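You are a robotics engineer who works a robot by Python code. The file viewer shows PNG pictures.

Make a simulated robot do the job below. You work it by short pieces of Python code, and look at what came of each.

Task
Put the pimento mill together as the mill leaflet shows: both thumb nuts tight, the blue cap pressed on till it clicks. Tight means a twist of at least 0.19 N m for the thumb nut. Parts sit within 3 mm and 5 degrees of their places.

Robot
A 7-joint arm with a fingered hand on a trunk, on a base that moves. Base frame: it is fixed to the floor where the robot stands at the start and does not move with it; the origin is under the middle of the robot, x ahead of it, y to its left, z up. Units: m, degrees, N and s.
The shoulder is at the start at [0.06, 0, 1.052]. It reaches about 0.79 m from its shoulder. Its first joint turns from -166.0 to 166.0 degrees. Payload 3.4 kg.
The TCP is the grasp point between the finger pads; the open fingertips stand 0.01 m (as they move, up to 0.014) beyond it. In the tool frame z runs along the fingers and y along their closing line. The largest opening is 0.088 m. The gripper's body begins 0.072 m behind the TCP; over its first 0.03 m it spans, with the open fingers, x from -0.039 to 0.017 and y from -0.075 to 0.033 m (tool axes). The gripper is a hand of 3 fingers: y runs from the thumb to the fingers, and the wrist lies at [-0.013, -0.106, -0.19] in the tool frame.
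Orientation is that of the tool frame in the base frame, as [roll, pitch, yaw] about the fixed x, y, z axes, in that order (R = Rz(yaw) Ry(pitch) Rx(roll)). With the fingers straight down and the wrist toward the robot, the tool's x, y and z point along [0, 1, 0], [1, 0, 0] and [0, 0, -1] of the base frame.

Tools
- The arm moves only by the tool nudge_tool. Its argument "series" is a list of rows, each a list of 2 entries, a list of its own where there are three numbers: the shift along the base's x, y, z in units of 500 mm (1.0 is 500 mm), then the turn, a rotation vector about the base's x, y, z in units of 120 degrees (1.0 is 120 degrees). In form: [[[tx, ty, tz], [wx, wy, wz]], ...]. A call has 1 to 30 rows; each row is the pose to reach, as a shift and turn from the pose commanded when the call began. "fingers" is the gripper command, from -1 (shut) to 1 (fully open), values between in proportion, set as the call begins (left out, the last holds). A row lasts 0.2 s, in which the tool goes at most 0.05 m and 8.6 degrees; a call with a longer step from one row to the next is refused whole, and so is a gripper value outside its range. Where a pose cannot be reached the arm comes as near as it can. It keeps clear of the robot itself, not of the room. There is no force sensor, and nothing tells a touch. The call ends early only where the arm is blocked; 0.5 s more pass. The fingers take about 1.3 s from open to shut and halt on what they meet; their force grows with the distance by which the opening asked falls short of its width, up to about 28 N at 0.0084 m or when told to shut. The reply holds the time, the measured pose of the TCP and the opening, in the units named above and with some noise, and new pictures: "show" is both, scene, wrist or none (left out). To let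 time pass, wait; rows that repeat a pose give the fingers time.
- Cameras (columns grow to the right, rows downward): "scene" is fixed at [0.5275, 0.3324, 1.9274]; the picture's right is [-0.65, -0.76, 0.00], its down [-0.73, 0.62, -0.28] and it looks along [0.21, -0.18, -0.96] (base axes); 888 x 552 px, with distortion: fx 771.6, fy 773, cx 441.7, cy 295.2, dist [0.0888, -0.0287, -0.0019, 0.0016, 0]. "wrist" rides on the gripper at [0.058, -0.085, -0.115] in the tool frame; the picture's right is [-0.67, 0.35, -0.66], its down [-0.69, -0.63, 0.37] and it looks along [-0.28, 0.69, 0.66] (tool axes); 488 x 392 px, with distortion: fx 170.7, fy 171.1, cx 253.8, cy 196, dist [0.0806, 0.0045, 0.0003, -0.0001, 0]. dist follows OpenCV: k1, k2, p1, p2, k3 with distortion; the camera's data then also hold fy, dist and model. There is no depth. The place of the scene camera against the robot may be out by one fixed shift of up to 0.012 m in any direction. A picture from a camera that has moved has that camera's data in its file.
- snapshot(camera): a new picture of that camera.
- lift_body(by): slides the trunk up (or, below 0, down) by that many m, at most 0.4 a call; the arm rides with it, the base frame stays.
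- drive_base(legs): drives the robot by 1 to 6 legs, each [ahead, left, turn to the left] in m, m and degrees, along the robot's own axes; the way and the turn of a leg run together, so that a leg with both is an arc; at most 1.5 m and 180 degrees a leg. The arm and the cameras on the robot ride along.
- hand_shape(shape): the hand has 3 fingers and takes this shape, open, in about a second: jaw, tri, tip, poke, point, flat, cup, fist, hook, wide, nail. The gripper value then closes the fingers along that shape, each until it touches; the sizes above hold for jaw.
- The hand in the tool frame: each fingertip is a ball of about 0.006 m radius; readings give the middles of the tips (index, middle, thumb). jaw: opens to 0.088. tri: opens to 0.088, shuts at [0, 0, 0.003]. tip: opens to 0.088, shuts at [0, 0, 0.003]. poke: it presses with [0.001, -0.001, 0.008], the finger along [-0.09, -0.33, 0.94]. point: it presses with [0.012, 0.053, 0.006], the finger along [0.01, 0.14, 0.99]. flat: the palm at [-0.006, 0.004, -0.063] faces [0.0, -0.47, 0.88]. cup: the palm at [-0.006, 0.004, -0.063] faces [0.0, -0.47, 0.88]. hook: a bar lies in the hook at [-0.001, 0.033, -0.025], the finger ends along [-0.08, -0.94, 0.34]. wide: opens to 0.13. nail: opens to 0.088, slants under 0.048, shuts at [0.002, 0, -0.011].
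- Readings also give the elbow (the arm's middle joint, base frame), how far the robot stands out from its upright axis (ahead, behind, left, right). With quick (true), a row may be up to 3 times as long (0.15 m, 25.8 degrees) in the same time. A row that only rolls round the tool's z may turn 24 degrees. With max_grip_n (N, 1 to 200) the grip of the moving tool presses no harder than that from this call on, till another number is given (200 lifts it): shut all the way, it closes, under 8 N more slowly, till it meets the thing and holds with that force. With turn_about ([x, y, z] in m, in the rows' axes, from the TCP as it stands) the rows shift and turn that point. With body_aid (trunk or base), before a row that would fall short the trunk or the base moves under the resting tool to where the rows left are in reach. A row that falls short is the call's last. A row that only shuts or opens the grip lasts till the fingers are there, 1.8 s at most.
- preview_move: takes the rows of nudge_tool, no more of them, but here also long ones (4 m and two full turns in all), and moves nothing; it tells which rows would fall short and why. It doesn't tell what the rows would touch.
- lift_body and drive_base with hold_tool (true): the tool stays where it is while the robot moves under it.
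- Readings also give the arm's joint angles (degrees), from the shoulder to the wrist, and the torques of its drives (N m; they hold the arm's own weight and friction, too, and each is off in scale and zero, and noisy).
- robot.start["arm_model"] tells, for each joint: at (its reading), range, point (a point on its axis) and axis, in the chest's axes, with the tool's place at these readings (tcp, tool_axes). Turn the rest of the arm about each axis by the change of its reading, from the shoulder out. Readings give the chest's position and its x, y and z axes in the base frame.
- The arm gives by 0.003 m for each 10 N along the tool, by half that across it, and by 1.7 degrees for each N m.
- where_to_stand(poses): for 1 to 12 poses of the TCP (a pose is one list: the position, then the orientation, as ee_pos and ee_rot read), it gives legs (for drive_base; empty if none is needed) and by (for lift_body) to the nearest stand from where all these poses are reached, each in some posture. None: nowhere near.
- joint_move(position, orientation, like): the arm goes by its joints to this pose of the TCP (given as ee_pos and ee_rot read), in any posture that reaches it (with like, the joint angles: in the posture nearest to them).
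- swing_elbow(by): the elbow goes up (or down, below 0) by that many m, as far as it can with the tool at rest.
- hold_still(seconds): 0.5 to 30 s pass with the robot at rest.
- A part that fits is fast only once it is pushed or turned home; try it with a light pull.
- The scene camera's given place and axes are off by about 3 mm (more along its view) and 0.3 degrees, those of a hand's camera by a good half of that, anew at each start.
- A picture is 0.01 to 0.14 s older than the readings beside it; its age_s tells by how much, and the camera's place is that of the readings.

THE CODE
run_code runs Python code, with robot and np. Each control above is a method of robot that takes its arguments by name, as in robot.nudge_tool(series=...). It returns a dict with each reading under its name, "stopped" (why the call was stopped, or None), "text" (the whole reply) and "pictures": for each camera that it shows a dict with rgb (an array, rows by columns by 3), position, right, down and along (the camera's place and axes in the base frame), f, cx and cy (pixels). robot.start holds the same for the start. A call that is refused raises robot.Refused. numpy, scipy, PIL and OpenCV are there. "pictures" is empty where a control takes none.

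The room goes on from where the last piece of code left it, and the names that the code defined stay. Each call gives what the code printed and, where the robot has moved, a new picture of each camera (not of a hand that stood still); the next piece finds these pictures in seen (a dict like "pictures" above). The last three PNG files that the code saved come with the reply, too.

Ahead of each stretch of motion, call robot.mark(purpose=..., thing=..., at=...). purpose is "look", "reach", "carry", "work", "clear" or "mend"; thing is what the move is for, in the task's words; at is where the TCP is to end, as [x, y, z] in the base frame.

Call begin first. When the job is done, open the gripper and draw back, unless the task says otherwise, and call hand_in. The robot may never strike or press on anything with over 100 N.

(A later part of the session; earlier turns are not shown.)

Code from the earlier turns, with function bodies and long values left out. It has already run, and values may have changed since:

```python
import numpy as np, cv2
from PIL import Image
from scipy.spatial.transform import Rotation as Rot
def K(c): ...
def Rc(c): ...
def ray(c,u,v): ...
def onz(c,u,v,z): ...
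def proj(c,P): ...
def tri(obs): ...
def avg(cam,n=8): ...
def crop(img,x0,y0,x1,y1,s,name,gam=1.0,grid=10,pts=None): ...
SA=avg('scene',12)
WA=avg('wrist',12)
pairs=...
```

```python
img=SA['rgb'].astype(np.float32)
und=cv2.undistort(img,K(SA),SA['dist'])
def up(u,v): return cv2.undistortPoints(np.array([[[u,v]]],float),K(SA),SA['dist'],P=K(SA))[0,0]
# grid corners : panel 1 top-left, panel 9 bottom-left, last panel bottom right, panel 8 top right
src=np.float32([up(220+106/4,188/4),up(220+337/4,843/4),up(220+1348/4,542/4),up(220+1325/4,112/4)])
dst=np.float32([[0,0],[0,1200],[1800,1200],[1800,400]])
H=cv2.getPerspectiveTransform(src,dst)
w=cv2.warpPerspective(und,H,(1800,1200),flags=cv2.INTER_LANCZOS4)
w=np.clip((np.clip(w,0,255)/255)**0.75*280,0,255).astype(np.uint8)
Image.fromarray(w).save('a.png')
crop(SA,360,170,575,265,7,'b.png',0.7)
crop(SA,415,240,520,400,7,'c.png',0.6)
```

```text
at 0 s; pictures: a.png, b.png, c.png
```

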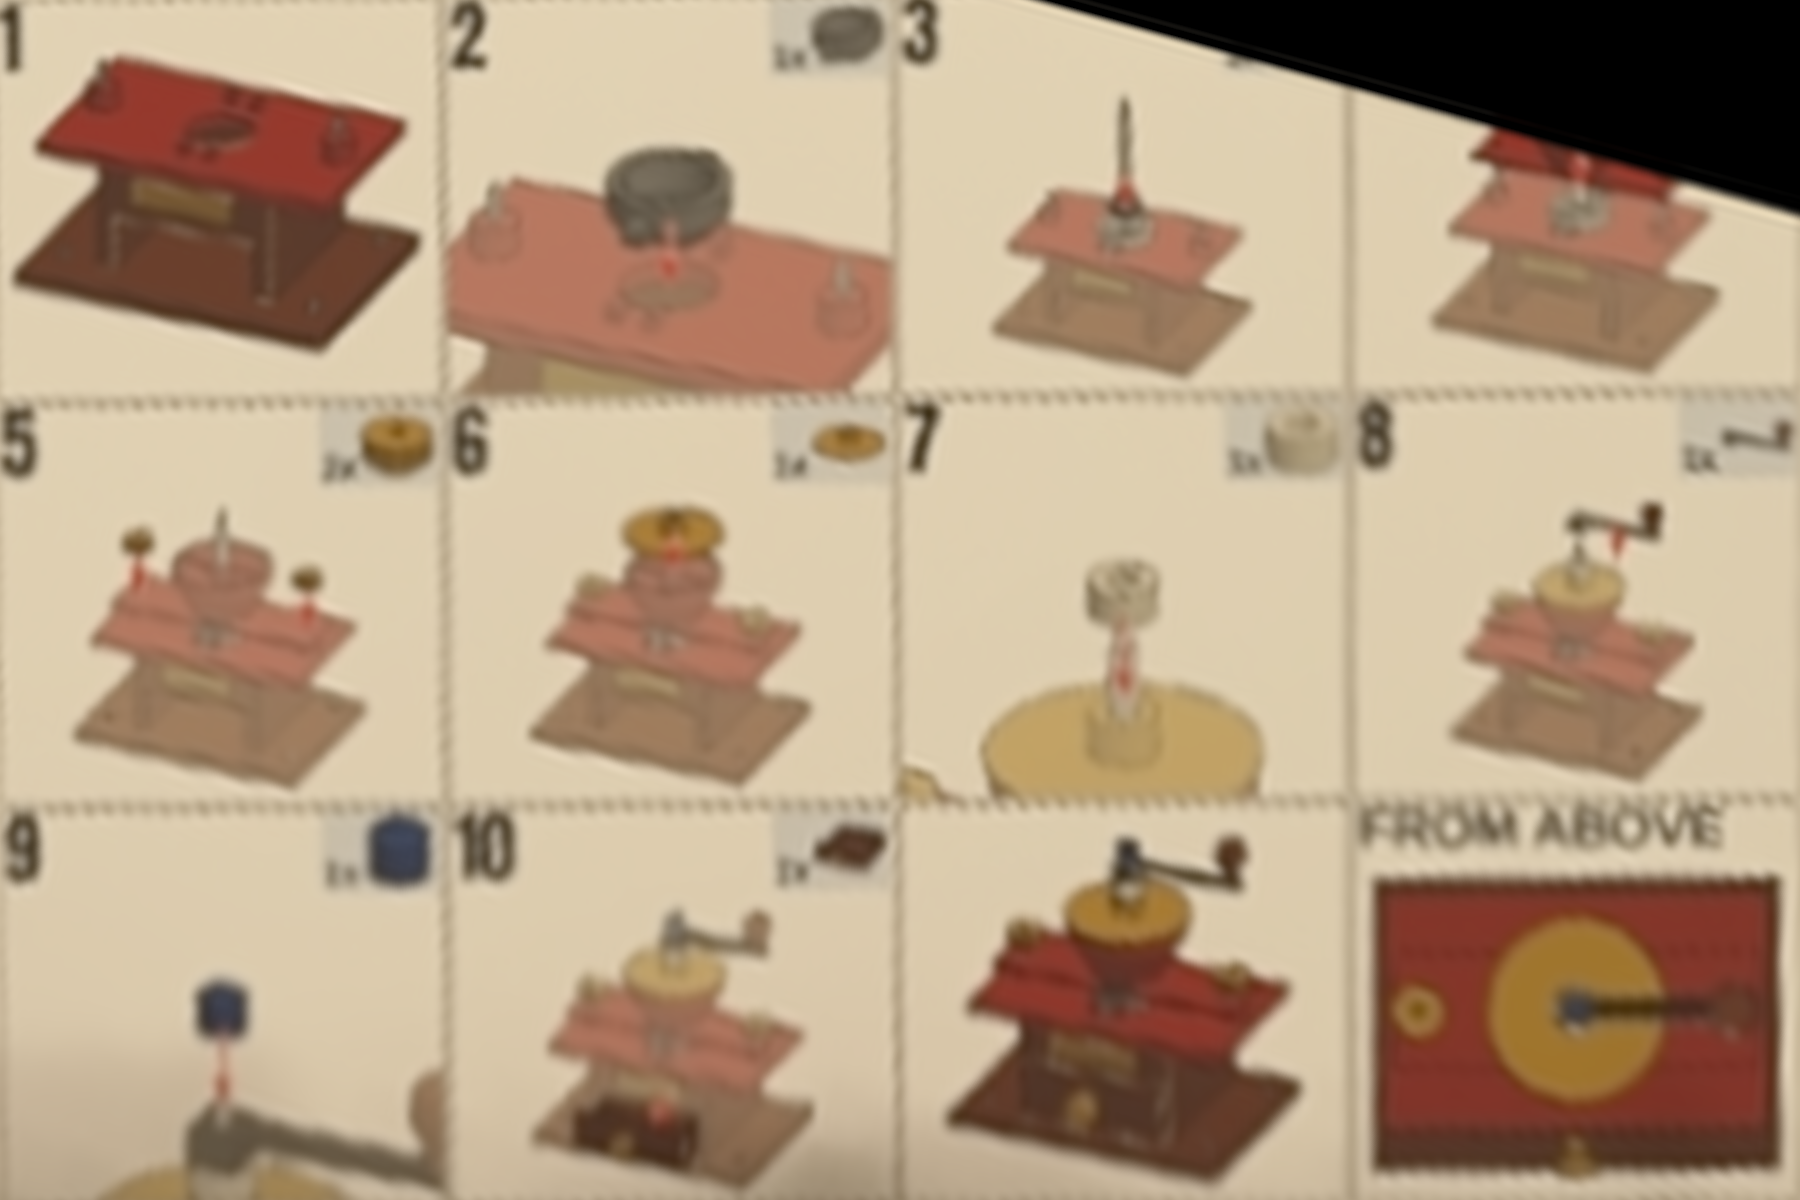

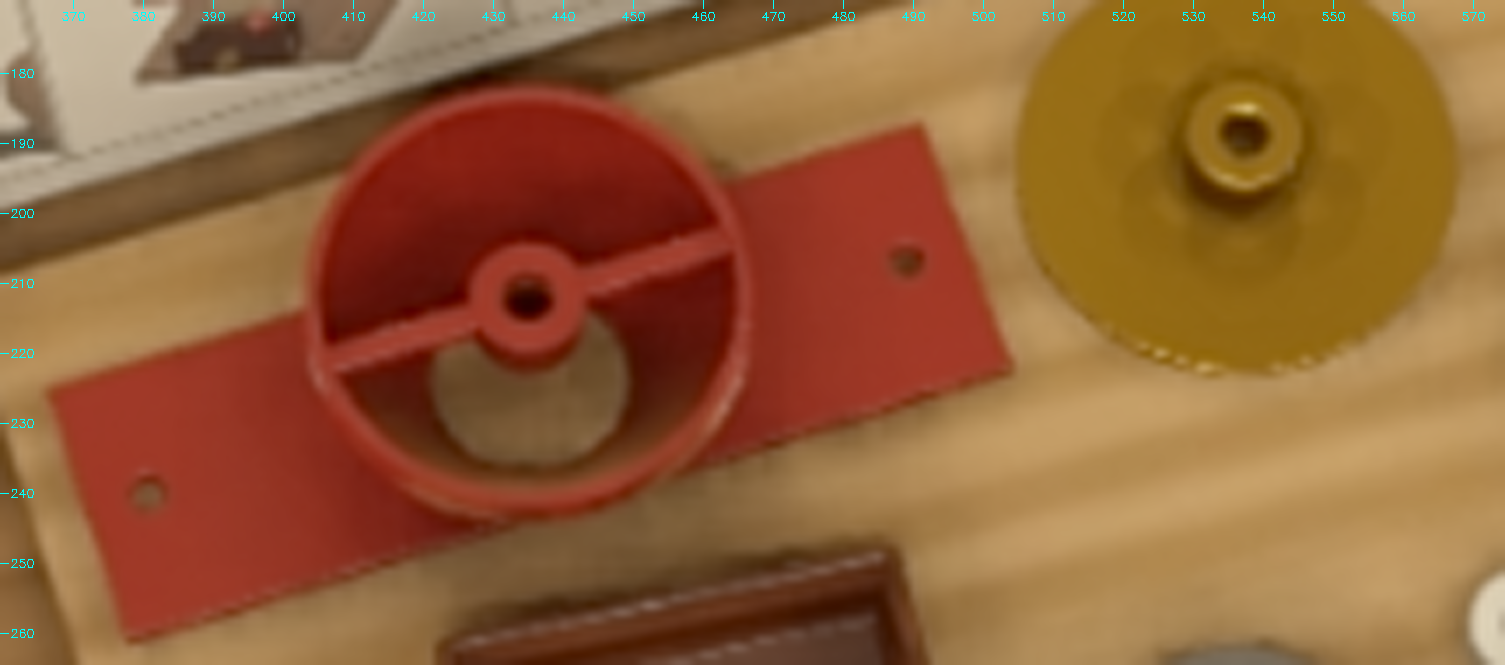

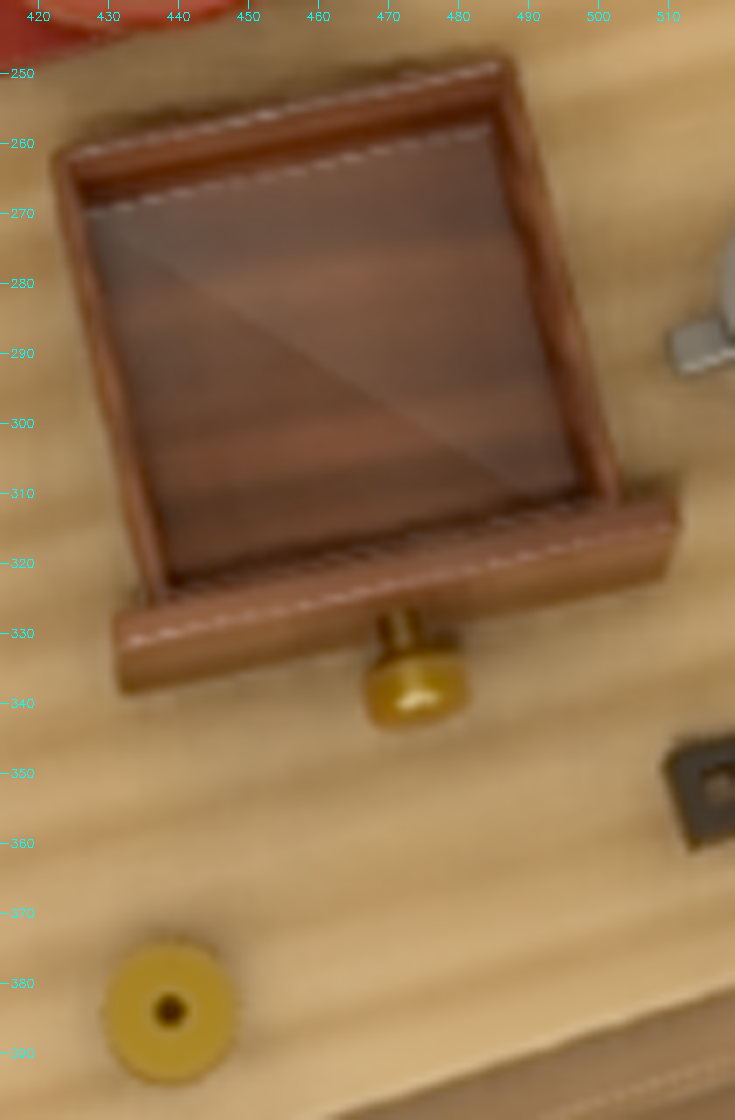

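```python
zr=0.930; zt=0.842
c4=[onz(SA,*p,zr) for p in [(193.5,346.9),(346.3,299.9),(321.5,217.1),(172.3,260.8)]]
print(np.array(c4))
e=(c4[0]-c4[1])+(c4[3]-c4[2]); print('ang',np.degrees(np.arctan2(-e[0],e[1])))
e=(c4[2]-c4[1])+(c4[3]-c4[0]); print('ang',np.degrees(np.arctan2(e[1],e[0])))
TH=np.radians(-22.5); O=np.array([*onz(SA,258.6,279.6,zr)[:2],0]); print(O)
def Rz(t): return np.array([[np.cos(t),-np.sin(t),0],[np.sin(t),np.cos(t),0],[0,0,1]])
RT=Rz(TH)
def toT(P): return (np.array(P)-O)@RT
def frT(p): return O+np.array(p,float)@RT.T
def sT(u,v,z,c=None): return toT(onz(c or SA,u,v,z))
for k,(u,v,z) in {'red nl':(193.5,346.9,zr),'red nr':(346.3,299.9,zr),'red fr':(321.5,217.1,zr),'red fl':(172.3,260.8,zr),
 'bossL':(193,296.5,zr+.018),'bossR':(319,258.3,zr+.018),'peg1':(245,258.5,zr),'peg2':(258.5,254.7,zr),'peg3':(259,307.5,zr),'peg4':(272.2,303.5,zr),
 'holeL':(242,281,zr),'holeR':(275.3,278,zr),
 'base nl':(212.3,375.1,.845),'base nr':(360.9,328.5,.845),
 'table nl':(226,488,.835),'table nr':(672,341,.835),'table fl':(141.5,143.5,.835),'leaf bl':(300.5,216.5,.84),'leaf br':(563,138,.84),'leaf tl':(230,25,1.106),
 'ring':(536.8,281,zt+.018),'ringL':(517.5,281,zt+.018),'ringR':(556.3,281,zt+.018),'ring in L':(522,281,zt+.018),'tabL':(510.5,290,zt+.008),'tabR':(562.5,274,zt+.008),
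 'spacer':(578,258.6,zt+.012),'spL':(569.4,258.6,zt+.012),'cap':(612.5,251.3,zt+.016),'capR':(618.8,251.3,zt+.016),'nut1':(438.7,384,zt+.012),'nut1L':(429.3,384,zt+.012),'nut2':(592,292.3,zt+.012),
 'shaft base':(590.7,216,zt),'cone':(594.6,208.7,zt+.025),'coneR':(606.3,208.7,zt+.025),
 'lid':(536.3,193,zt+.003),'lidL':(504.8,193,zt+.003),'lidhub':(537.2,188.8,zt+.018),'lidhubL':(529,188.8,zt+.018),
 'hopL':(380.7,240,zt+.003),'hopR':(489,206.8,zt+.003),'hop c1':(366,225,zt+.003),'hop c2':(377.7,261.5,zt+.003),'hop c3':(504.3,222.5,zt+.003),'hoptop':(434.8,212.2,zt+.05),'hoptopL':(403.3,212.2,zt+.05),'hophubL':(426.6,212.2,zt+.05),
 'crank hub':(517.3,352,zt+.012),'crank knob':(578,328.3,zt+.045),'dr bl':(422,261.5,zt+.03),'dr br':(487.5,247.7,zt+.03),'dr fl':(431.3,331.5,zt+.035),'dr fr':(511.7,314.3,zt+.035),'dr knob':(474,337,zt+.02)}.items():
    print(k,sT(u,v,z))
print('robot',toT([0,0,0]))
```

```text
[[0.9033 0.4391 0.93  ]
 [0.8239 0.2476 0.93  ]
 [0.9388 0.1996 0.93  ]
 [1.0185 0.3915 0.93  ]]
ang -22.542750743305426
ang -22.57951460003412
[0.9225 0.3195 0.    ]
red nl [-0.0635  0.1031  0.93  ]
red nr [-0.0636 -0.1042  0.93  ]
red fr [ 0.0609 -0.1046  0.93  ]
red fl [0.0611 0.1032 0.93  ]
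bossL [-0.003   0.0842  0.948 ]
bossR [-0.0025 -0.0862  0.948 ]
peg1 [0.0346 0.01   0.93  ]
peg2 [ 0.0344 -0.0087  0.93  ]
peg3 [-0.0379  0.0091  0.93  ]
peg4 [-0.0379 -0.0089  0.93  ]
holeL [0.0049 0.0216 0.93  ]
holeR [-0.0047 -0.0218  0.93  ]
base nl [-0.0851  0.1079  0.845 ]
base nr [-0.0851 -0.1094  0.845 ]
table nl [-0.2397  0.1275  0.835 ]
table nr [-0.2382 -0.5297  0.835 ]
table fl [0.3017 0.128  0.835 ]
leaf bl [ 0.1103 -0.0718  0.84  ]
leaf br [ 0.1098 -0.4922  0.84  ]
leaf tl [ 0.2566 -0.0733  1.106 ]
ring [-0.0999 -0.3714  0.86  ]
ringL [-0.0913 -0.345   0.86  ]
ringR [-0.1086 -0.3981  0.86  ]
ring in L [-0.0933 -0.3511  0.86  ]
tabL [-0.0985 -0.3327  0.85  ]
tabR [-0.099  -0.4128  0.85  ]
spacer [-0.0849 -0.4414  0.854 ]
spL [-0.081  -0.4295  0.854 ]
cap [-0.091  -0.4917  0.858 ]
capR [-0.0938 -0.5003  0.858 ]
nut1 [-0.1977 -0.1908  0.854 ]
nut1L [-0.1936 -0.1783  0.854 ]
nut2 [-0.139  -0.4423  0.854 ]
shaft base [-0.0246 -0.4864  0.842 ]
cone [-0.0236 -0.4879  0.867 ]
coneR [-0.0289 -0.5041  0.867 ]
lid [ 0.0347 -0.421   0.845 ]
lidL [ 0.0496 -0.3759  0.845 ]
lidhub [ 0.0351 -0.4207  0.86  ]
lidhubL [ 0.0389 -0.4091  0.86  ]
hopL [ 0.0356 -0.1755  0.845 ]
hopR [ 0.0359 -0.346   0.845 ]
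hop c1 [ 0.0651 -0.1615  0.845 ]
hop c2 [ 0.0047 -0.1616  0.845 ]
hop c3 [ 0.0049 -0.3596  0.845 ]
hoptop [ 0.0345 -0.2602  0.892 ]
hoptopL [ 0.0485 -0.2171  0.892 ]
hophubL [ 0.0382 -0.249   0.892 ]
crank hub [-0.1886 -0.3107  0.854 ]
crank knob [-0.1885 -0.3961  0.887 ]
dr bl [-0.0243 -0.2217  0.872 ]
dr br [-0.0336 -0.3182  0.872 ]
dr fl [-0.128  -0.2026  0.877 ]
dr fr [-0.1393 -0.3176  0.877 ]
dr knob [-0.1508 -0.2585  0.862 ]
robot [-0.73   -0.6483  0.    ]
at 0 s; pictures: none, as the robot has not moved
```

```python
from scipy.optimize import least_squares
AM=robot.start['arm_model']
q0=np.array(AM['at']);PT=np.array(AM['point']);AX=np.array(AM['axis']);AX/=np.linalg.norm(AX,axis=1)[:,None];RG=np.array(AM['range'])
R0=np.array(AM['tool_axes']).T; u,s,vt=np.linalg.svd(R0); R0=u@vt; P0=np.array(AM['tcp'])
def rod(a,t):
    Kx=np.array([[0,-a[2],a[1]],[a[2],0,-a[0]],[-a[1],a[0],0]]); return np.eye(3)+np.sin(t)*Kx+(1-np.cos(t))*Kx@Kx
def fk(q,full=False):
    R=np.eye(3);t=np.zeros(3);ps=[];ax=[]
    for i in range(7):
        ps.append(R@PT[i]+t);ax.append(R@AX[i])
        Ri=rod(AX[i],np.radians(q[i]-q0[i])); t=t+R@(PT[i]-Ri@PT[i]); R=R@Ri
    p=R@P0+t; Rt=R@R0
    if full: return p,Rt,np.array(ps),np.array(ax)
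    return p,Rt
def jac(q):
    p,R,ps,ax=fk(q,True); return p,R,np.vstack([np.cross(ax,p-ps).T,ax.T])
def ik(p,R,q,it=60):
    q=np.array(q,float)
    for k in range(it):
        pp,RR,J=jac(q); e=np.r_[p-pp,0.3*Rot.from_matrix(R@RR.T).as_rotvec()]; J[3:]*=0.3
        if np.linalg.norm(e)<2e-4: return q,True
        dq=J.T@np.linalg.solve(J@J.T+4e-4*np.eye(6),e)
        mid=-np.radians(q-RG.mean(1))*(np.abs(q-RG.mean(1))/(RG[:,1]-RG[:,0])*2)**6*0.1
        dq+= (np.eye(7)-np.linalg.pinv(J)@J)@mid
        dq*=min(1,0.3/np.abs(dq).max()); q=np.clip(q+np.degrees(dq),RG[:,0]+2,RG[:,1]-2)
    return q,False
RD=np.array([[0,1,0],[1,0,0],[0,0,-1.]]).T
def Rtool(psi,tilt=0): # psi: heading of tool y against the table's inward direction, ccw
    return Rz(TH+np.radians(psi))@Rot.from_rotvec([0,-np.radians(tilt),0]).as_matrix()@RD
def scan(stand,pT,zc=1.051,tilt=0):
    a,l,h=stand; C=frT([a,l,zc]); Rb=Rz(TH+np.radians(h))
    p=Rb.T@(frT(pT)-C); az=np.degrees(np.arctan2(pT[1]-l,pT[0]-a))
    q,ok=ik(p,Rb.T@Rtool(az,tilt),[-(az-h),30,0,80,0,40,0],200)
    if not ok: return None
    out=[]
    for sg in (-1,1):
        qq=q.copy();ps=az
        while abs(ps-az)<200:
            q2,ok=ik(p,Rb.T@Rtool(ps+sg*10,tilt),qq)
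            if not ok: break
            qq=q2;ps+=sg*10
        out.append(round(ps))
    return out
for stand in [(-0.53,-0.25,0),(-0.53,-0.15,0)]:
  for zc in (1.05,1.11):
    print(stand,zc)
    for k,p in {'mill':(0,0,.945),'top':(0,0,1.13),'nutL':(0,.085,.96),'nutR':(0,-.085,.96),'ring':(-.1,-.371,.85),'shaft':(-.024,-.487,.93),'lid':(.035,-.42,.855),'cap':(-.09,-.49,.85),'nut1':(-.198,-.19,.85),'drawer':(-.15,0,.87)}.items():
        print('  ',k,scan(stand,p,zc),end='')
    print()
```

```text
(-0.53, -0.25, 0) 1.05
   mill [-75, 125]   top [-45, 85]   nutL [-48, 102]   nutR [-103, 137]   ring [-216, 184]   shaft [-155, 85]   lid [-127, 83]   cap [-209, 141]   nut1 None   drawer [-157, 233]
(-0.53, -0.25, 0) 1.11
   mill [-85, 125]   top [-65, 105]   nutL [-48, 102]   nutR [-113, 137]   ring [-216, 184]   shaft [-155, 85]   lid [-127, 73]   cap [-219, 151]   nut1 None   drawer [-157, 233]
(-0.53, -0.15, 0) 1.05
   mill [-114, 136]   top [-74, 96]   nutL [-86, 124]   nutR [-123, 137]   ring [-217, 163]   shaft [-134, 46]   lid [-116, 44]   cap [-168, 72]   nut1 None   drawer [-178, 222]
(-0.53, -0.15, 0) 1.11
   mill [-114, 146]   top [-84, 116]   nutL [-86, 124]   nutR [-133, 147]   ring [-217, 163]   shaft [-134, 46]   lid [-116, 44]   cap [-168, 72]   nut1 None   drawer [-178, 222]
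at 0 s; pictures: none, as the robot has not moved
```

```python
print('legs',sT(331,489,0),sT(563,414,0))
goal=frT([-0.535,-0.20,0])[:2]-np.array([0.0035,0.0005]); th=TH-np.radians(0.1)
ch=Rz(-np.radians(0.1))[:2,:2]@goal
tw=Rz(-th/2)[:2,:2]@ch/(np.sin(th/2)/(th/2)); print(tw)
robot.mark(purpose='reach',thing='grinding ring',at=list(map(float,frT([-0.228,0.152,1.155]))))
r=robot.drive_base(legs=[[float(tw[0]),float(tw[1]),float(np.degrees(th))]])
print(r['text']); print(toT([*r['robot x, y, heading'][:2],0]))
```

```text
legs [-0.2217  0.0935  0.    ] [-0.2264 -0.502   0.    ]
[0.2776 0.4028]
time_s: 3.2
ee_pos: [0.767, 0.5438, 1.156]
ee_rot: [179.9, 0.2, 67.3]
opening: 0.0878
shape: jaw
fingertips: [[0.0049, 0.0492, 0.0019], [-0.0094, 0.0503, 0.003], [0.0005, -0.05, 0.001]]
joint angles: [-60.4, 4.8, 7.4, 84.7, -35.5, 77.4, 71.6]
joint torques: [-0.28, -7.28, 0.44, -5.68, -0.39, -0.17, 0.05]
elbow: [0.4451, 0.3513, 1.3107]
trunk travel left (down, up): [-0.525, 0.065]
robot x, y, heading: [0.3455, 0.3425, -22.6]
stands out: [0.37, 0.273, 0.429, 0.274]
chest position: [0.348, 0.3402, 1.0525]
chest axes: [[0.9224, -0.3863, 0.0006], [0.3863, 0.9224, -0.0011], [-0.0001, 0.0013, 1.0]]
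[-0.5419 -0.1996  0.    ]
at 3 s; pictures: scene, wrist
```

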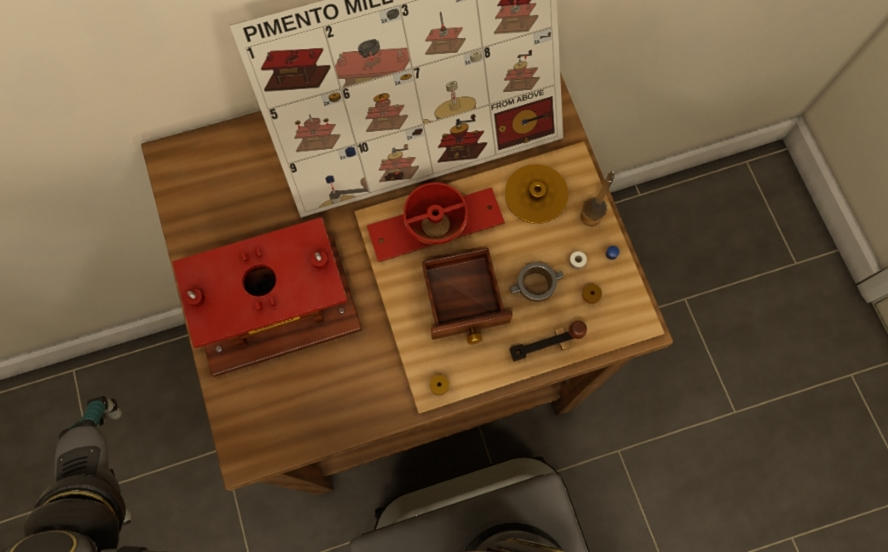

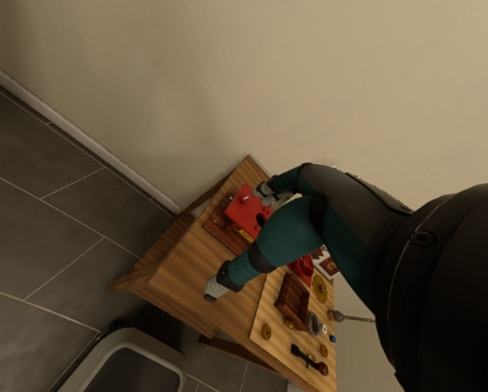

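```python
for i in range(4):
    s=robot.snapshot(camera='wrist'); print({k:v for k,v in s.items() if k not in('pictures','text')}, s['pictures']['wrist']['position'],s['pictures']['wrist']['along'])
print(s['text'])
W1=avg('wrist',8); S1=avg('scene',8)
print(seen['wrist']['position'],seen['wrist']['along'])
crop(W1,190,150,380,392,5,'a.png',0.8)
crop(S1,60,380,160,470,10,'b.png',0.7)
```

```text
{'stopped': None, 'taken': ''} [0.7091 0.6301 1.2716] [ 0.5309 -0.5325 -0.6592]
{'stopped': None, 'taken': ''} [0.7091 0.6301 1.2716] [ 0.5309 -0.5325 -0.6592]
{'stopped': None, 'taken': ''} [0.7091 0.6301 1.2716] [ 0.5309 -0.5325 -0.6592]
{'stopped': None, 'taken': ''} [0.7091 0.6301 1.2716] [ 0.5309 -0.5325 -0.6592]
taken
[0.7091 0.6301 1.2716] [ 0.5309 -0.5325 -0.6592]
at 3 s; pictures: a.png, b.png
```

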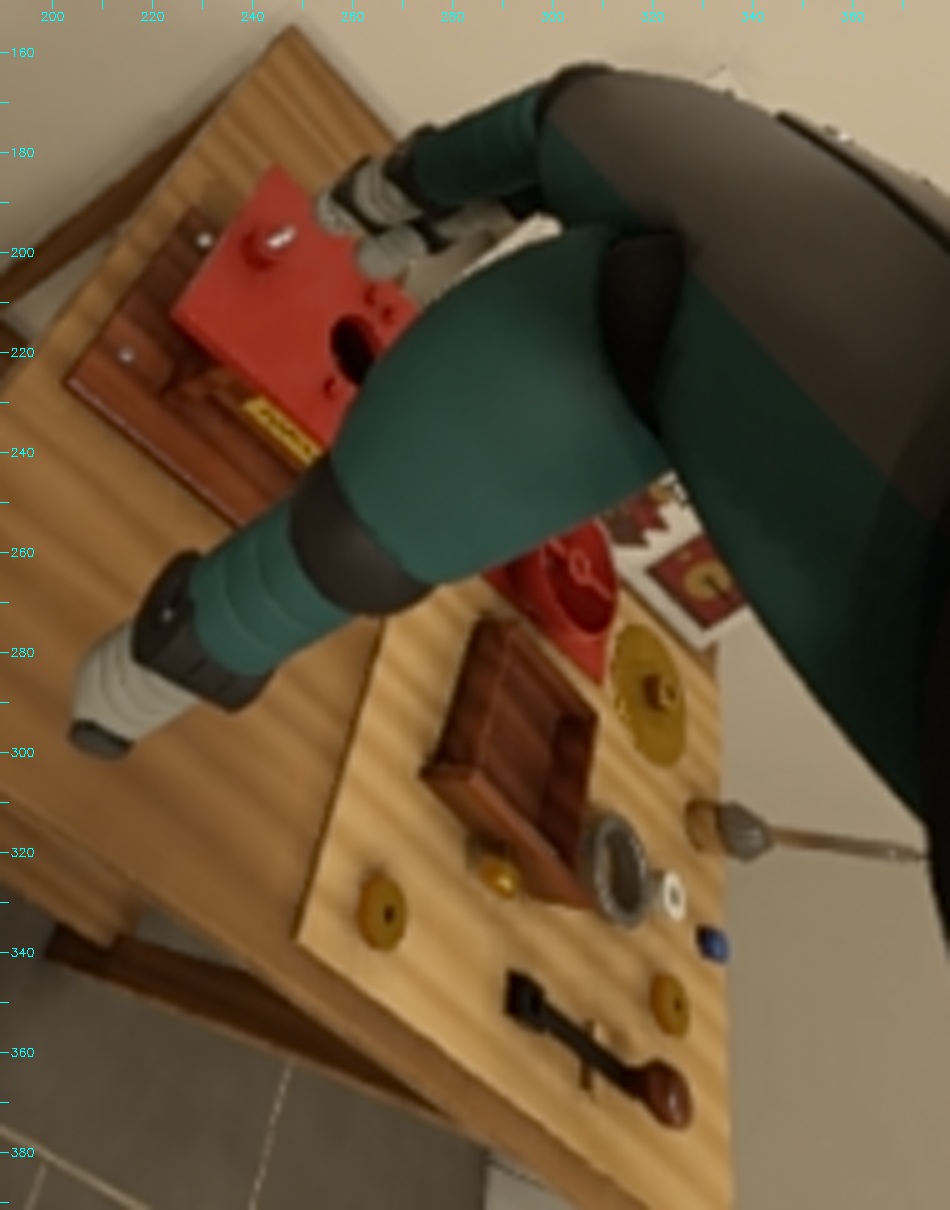

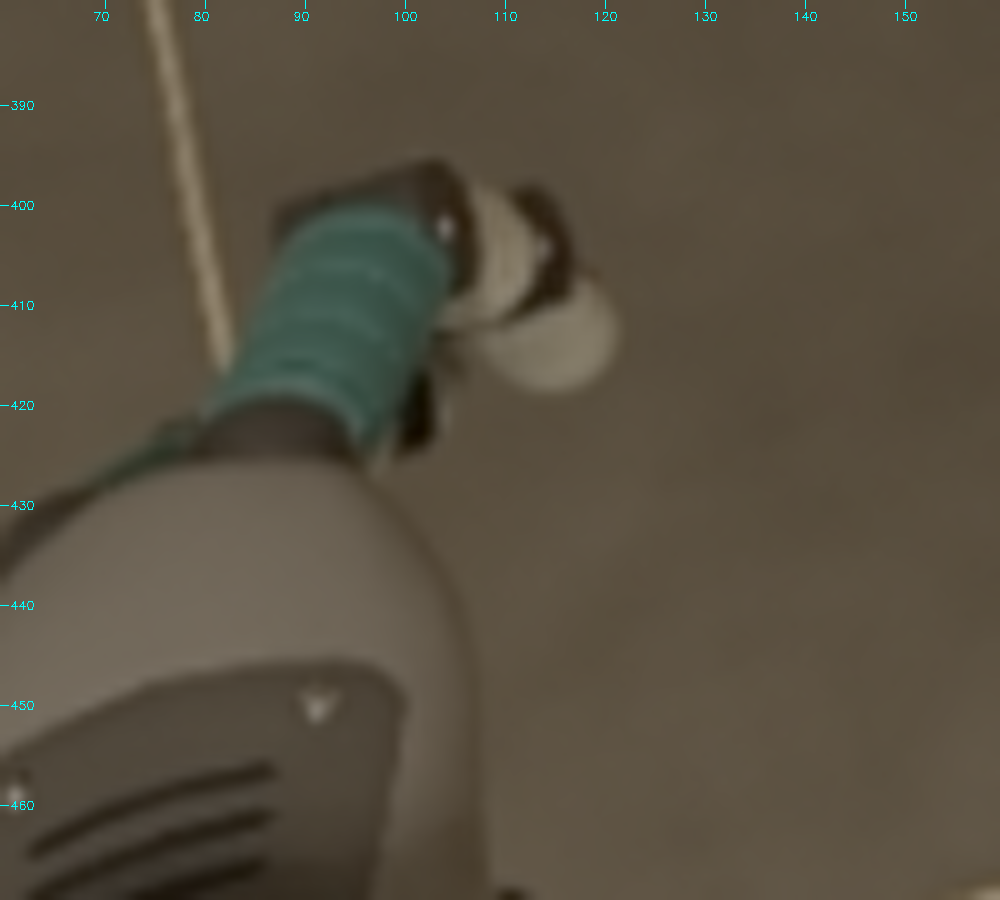

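```python
from scipy.interpolate import CubicSpline, PchipInterpolator
LOG=[]
def eeR(r): return Rot.from_euler('xyz',r['ee_rot'],degrees=True).as_matrix()
def note(r,w):
    LOG.append((r,{k:v for k,v in w.items() if k!='rgb'}))
note(robot.start,WA); note(r,W1)
def mount():
    ts=[];Rs=[]
    for r,w in LOG:
        R=eeR(r); ts.append(R.T@(w['position']-np.array(r['ee_pos']))); Rs.append(R.T@Rc(w))
    return np.mean(ts,0),Rot.from_matrix(Rs).mean().as_matrix(),np.std(ts,0)
MT,MR,_=mount(); print(MT,MR,_)
def toolpose(w):
    R=Rc(w)@MR.T; return w['position']-R@MT,R
CMD=list(toolpose(W1))
def psi_of(R):
    y=RT.T@R[:,1]; return np.degrees(np.arctan2(y[1],y[0]))
def rows_for(wps,v=0.04,w=7.0,n=None,ease=True,start=None):
    p0,R0_=start or CMD
    P=[p0]+[np.array(p,float) for p,R in wps]; Rs=[R0_]+[R for p,R in wps]
    rv=[np.zeros(3)]
    for R in Rs[1:]:
        x=Rot.from_matrix(R@R0_.T).as_rotvec(); a=np.linalg.norm(x)
        if a>1e-6:
            alt=x*(a-2*np.pi)/a
            if np.linalg.norm(alt-rv[-1])<np.linalg.norm(x-rv[-1]): x=alt
        rv.append(x)
    P=np.array(P);rv=np.array(rv)
    d=np.maximum(np.linalg.norm(np.diff(P,axis=0),axis=1)/v,np.degrees(np.linalg.norm(np.diff(rv,axis=0),axis=1))/w)+1e-6
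    s=np.r_[0,np.cumsum(d)]; f=PchipInterpolator(s,np.c_[P-p0,rv])
    N=n or max(1,int(np.ceil(s[-1]*(1.15 if ease and s[-1]>2 else 1))))
    while True:
        t=np.arange(N+1)/N
        if ease and N>2:
            vv=np.minimum(1,np.minimum(np.arange(N)+1,N-np.arange(N))/2.5); t=np.r_[0,np.cumsum(vv)]/vv.sum()
        X=f(t*s[-1]); D=np.diff(X,axis=0)
        if np.linalg.norm(D[:,:3],axis=1).max()<0.0495 and np.degrees(np.linalg.norm(D[:,3:],axis=1)).max()<8.5: break
        N+=1
    return [[list(map(float,x[:3]/0.5)),list(map(float,np.degrees(x[3:])/120))] for x in X[1:]]
def status(r=None):
    global CUR,LAST
    w=robot.snapshot(camera='wrist')['pictures']['wrist']
    if r is not None: note(r,w); LAST=r
    r=LAST; CUR=toolpose(w); p,R=CUR
    print('t',r['time_s'],'stop',r['stopped'],'T',toT(p),'psi %.2f'%psi_of(R),'zax',RT.T@R[:,2],'err(mm)',np.round((p-CMD[0])@RT*1000,2),'open',r['opening'])
    print('   q',r['joint angles'],'tau',r['joint torques'],'tips',r['fingertips'],'trunk',r['trunk travel left (down, up)'])
def go(wps,v=0.04,w=7.0,n=None,ease=True,hold=0,quiet=False,**kw):
    global CMD
    wps=[(frT(p),Rtool(R) if np.isscalar(R) else R) for p,R in wps]
    rows=rows_for(wps,v,w,n,ease); rows+= [rows[-1]]*hold
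    assert len(rows)<=30,len(rows)
    r=robot.nudge_tool(series=rows,**kw)
    CMD=[wps[-1][0],wps[-1][1]]
    status(r)
    if r['stopped'] or 'short' in r['text']: print(r['text'])
    return r
def prev(wps,v=0.04,w=7.0):
    wps=[(frT(p),Rtool(R) if np.isscalar(R) else R) for p,R in wps]
    rows=rows_for(wps,v,w)
    if len(rows)>30: rows=[rows[int(i)] for i in np.linspace(0,len(rows)-1,30)]
    print(len(rows),robot.preview_move(series=rows)['text'])
def mark(p,t,at): robot.mark(purpose=p,thing=t,at=list(map(float,frT(at))))
print(toT(CMD[0]),psi_of(CMD[1]))
prev([((-.14,-.10,1.03),-8),((-.1,-.371,.92),-20),((-.1,-.371,.855),-20)])
mark('reach','grinding ring',(-.1,-.371,.855))
r=go([((-.14,-.10,1.03),-8)],fingers=0.75)
W2=avg('wrist',8); S2=avg('scene',8)
crop(W2,100,60,300,240,7,'a.png',0.8)
```

```text
[ 0.0568 -0.0867 -0.1164] [[-0.6706 -0.6851 -0.2845]
 [ 0.3481 -0.6292  0.6949]
 [-0.6551  0.367   0.6604]] [0.     0.0001 0.0005]
[-0.2295  0.1478  1.1554] -0.20612613038892083
19 every row is in reach
fingertips at the last pose, as now bent (base frame): [[0.728, -0.015, 0.854], [0.719, -0.026, 0.853], [0.651, 0.048, 0.855]]
t 6.3 stop None T [-0.139  -0.0998  1.0294] psi -7.98 zax [-0.0011  0.0036 -1.    ] err(mm) [ 0.97  0.17 -0.56] open 0.0775
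   q [-40.6, -18.1, -14.4, 130.4, -37.7, 40.7, 56.9] tau [-0.18, -2.78, 0.87, -6.0, -0.15, -0.31, 0.02] tips [[0.0047, 0.0454, 0.0036], [-0.0086, 0.0447, 0.0031], [-0.0005, -0.0451, 0.0017]] trunk [-0.525, 0.065]
at 6 s; pictures: scene, wrist, a.png
```

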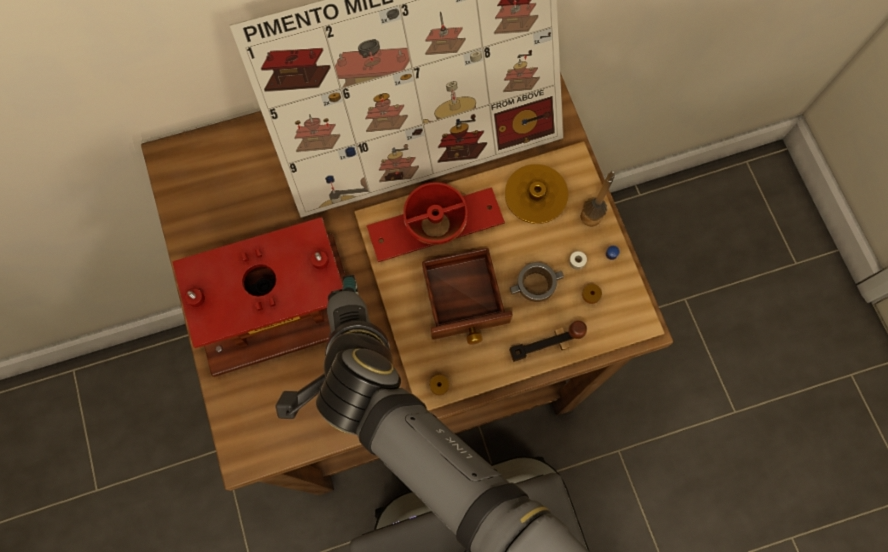

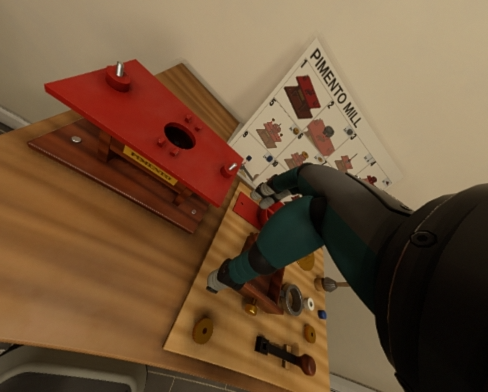

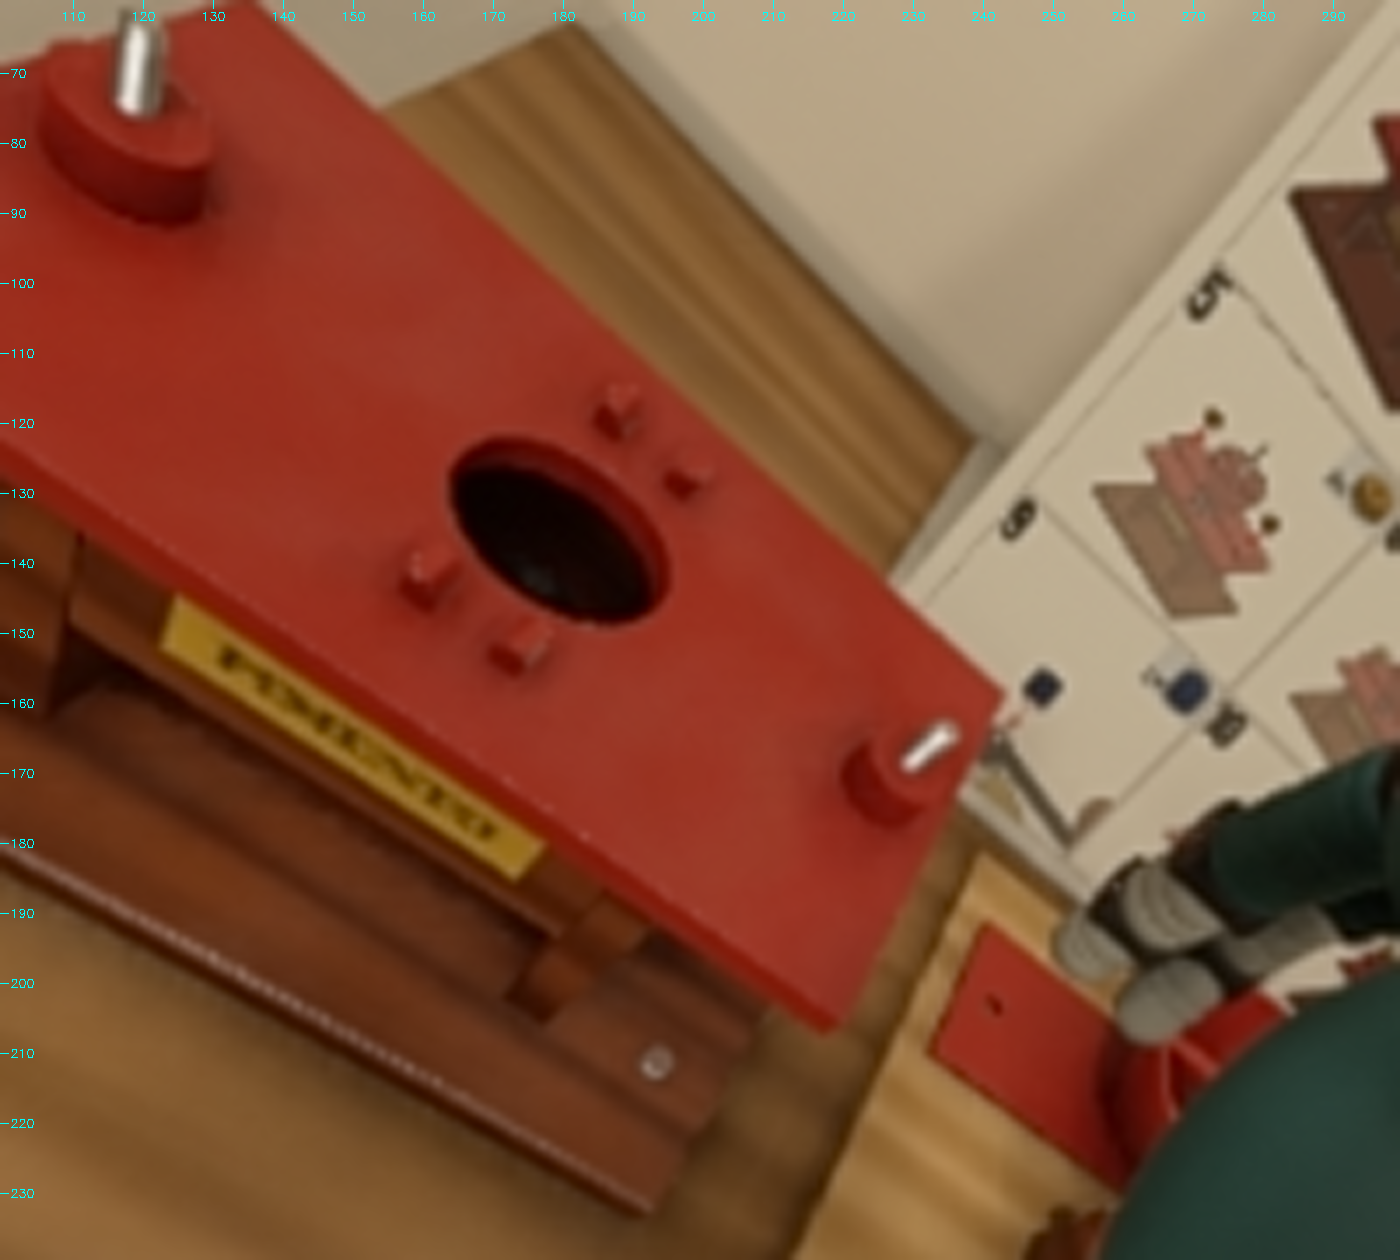

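```python
r=go([((-.11,-.30,0.965),-17),((-.1,-.371,.915),-20)])
W3=avg('wrist',8); S3=avg('scene',8)
crop(W2,30,45,150,165,10,'a.png',0.7)
crop(W2,160,260,380,392,6,'b.png',0.8)
crop(W3,60,100,380,392,4,'c.png',0.8)
```

```text
t 9.3 stop None T [-0.0989 -0.3727  0.9151] psi -19.72 zax [ 0.0024  0.0002 -1.    ] err(mm) [ 1.12 -1.75  0.11] open 0.0775
   q [-102.8, -12.5, -128.3, 127.9, -27.0, 8.3, 15.7] tau [-0.35, 6.12, 1.61, -4.47, 0.05, -0.43, 0.11] tips [[0.0047, 0.0454, 0.0036], [-0.0086, 0.0447, 0.0031], [-0.0005, -0.0451, 0.0017]] trunk [-0.525, 0.065]
at 9 s; pictures: scene, wrist, a.png, b.png, c.png
```

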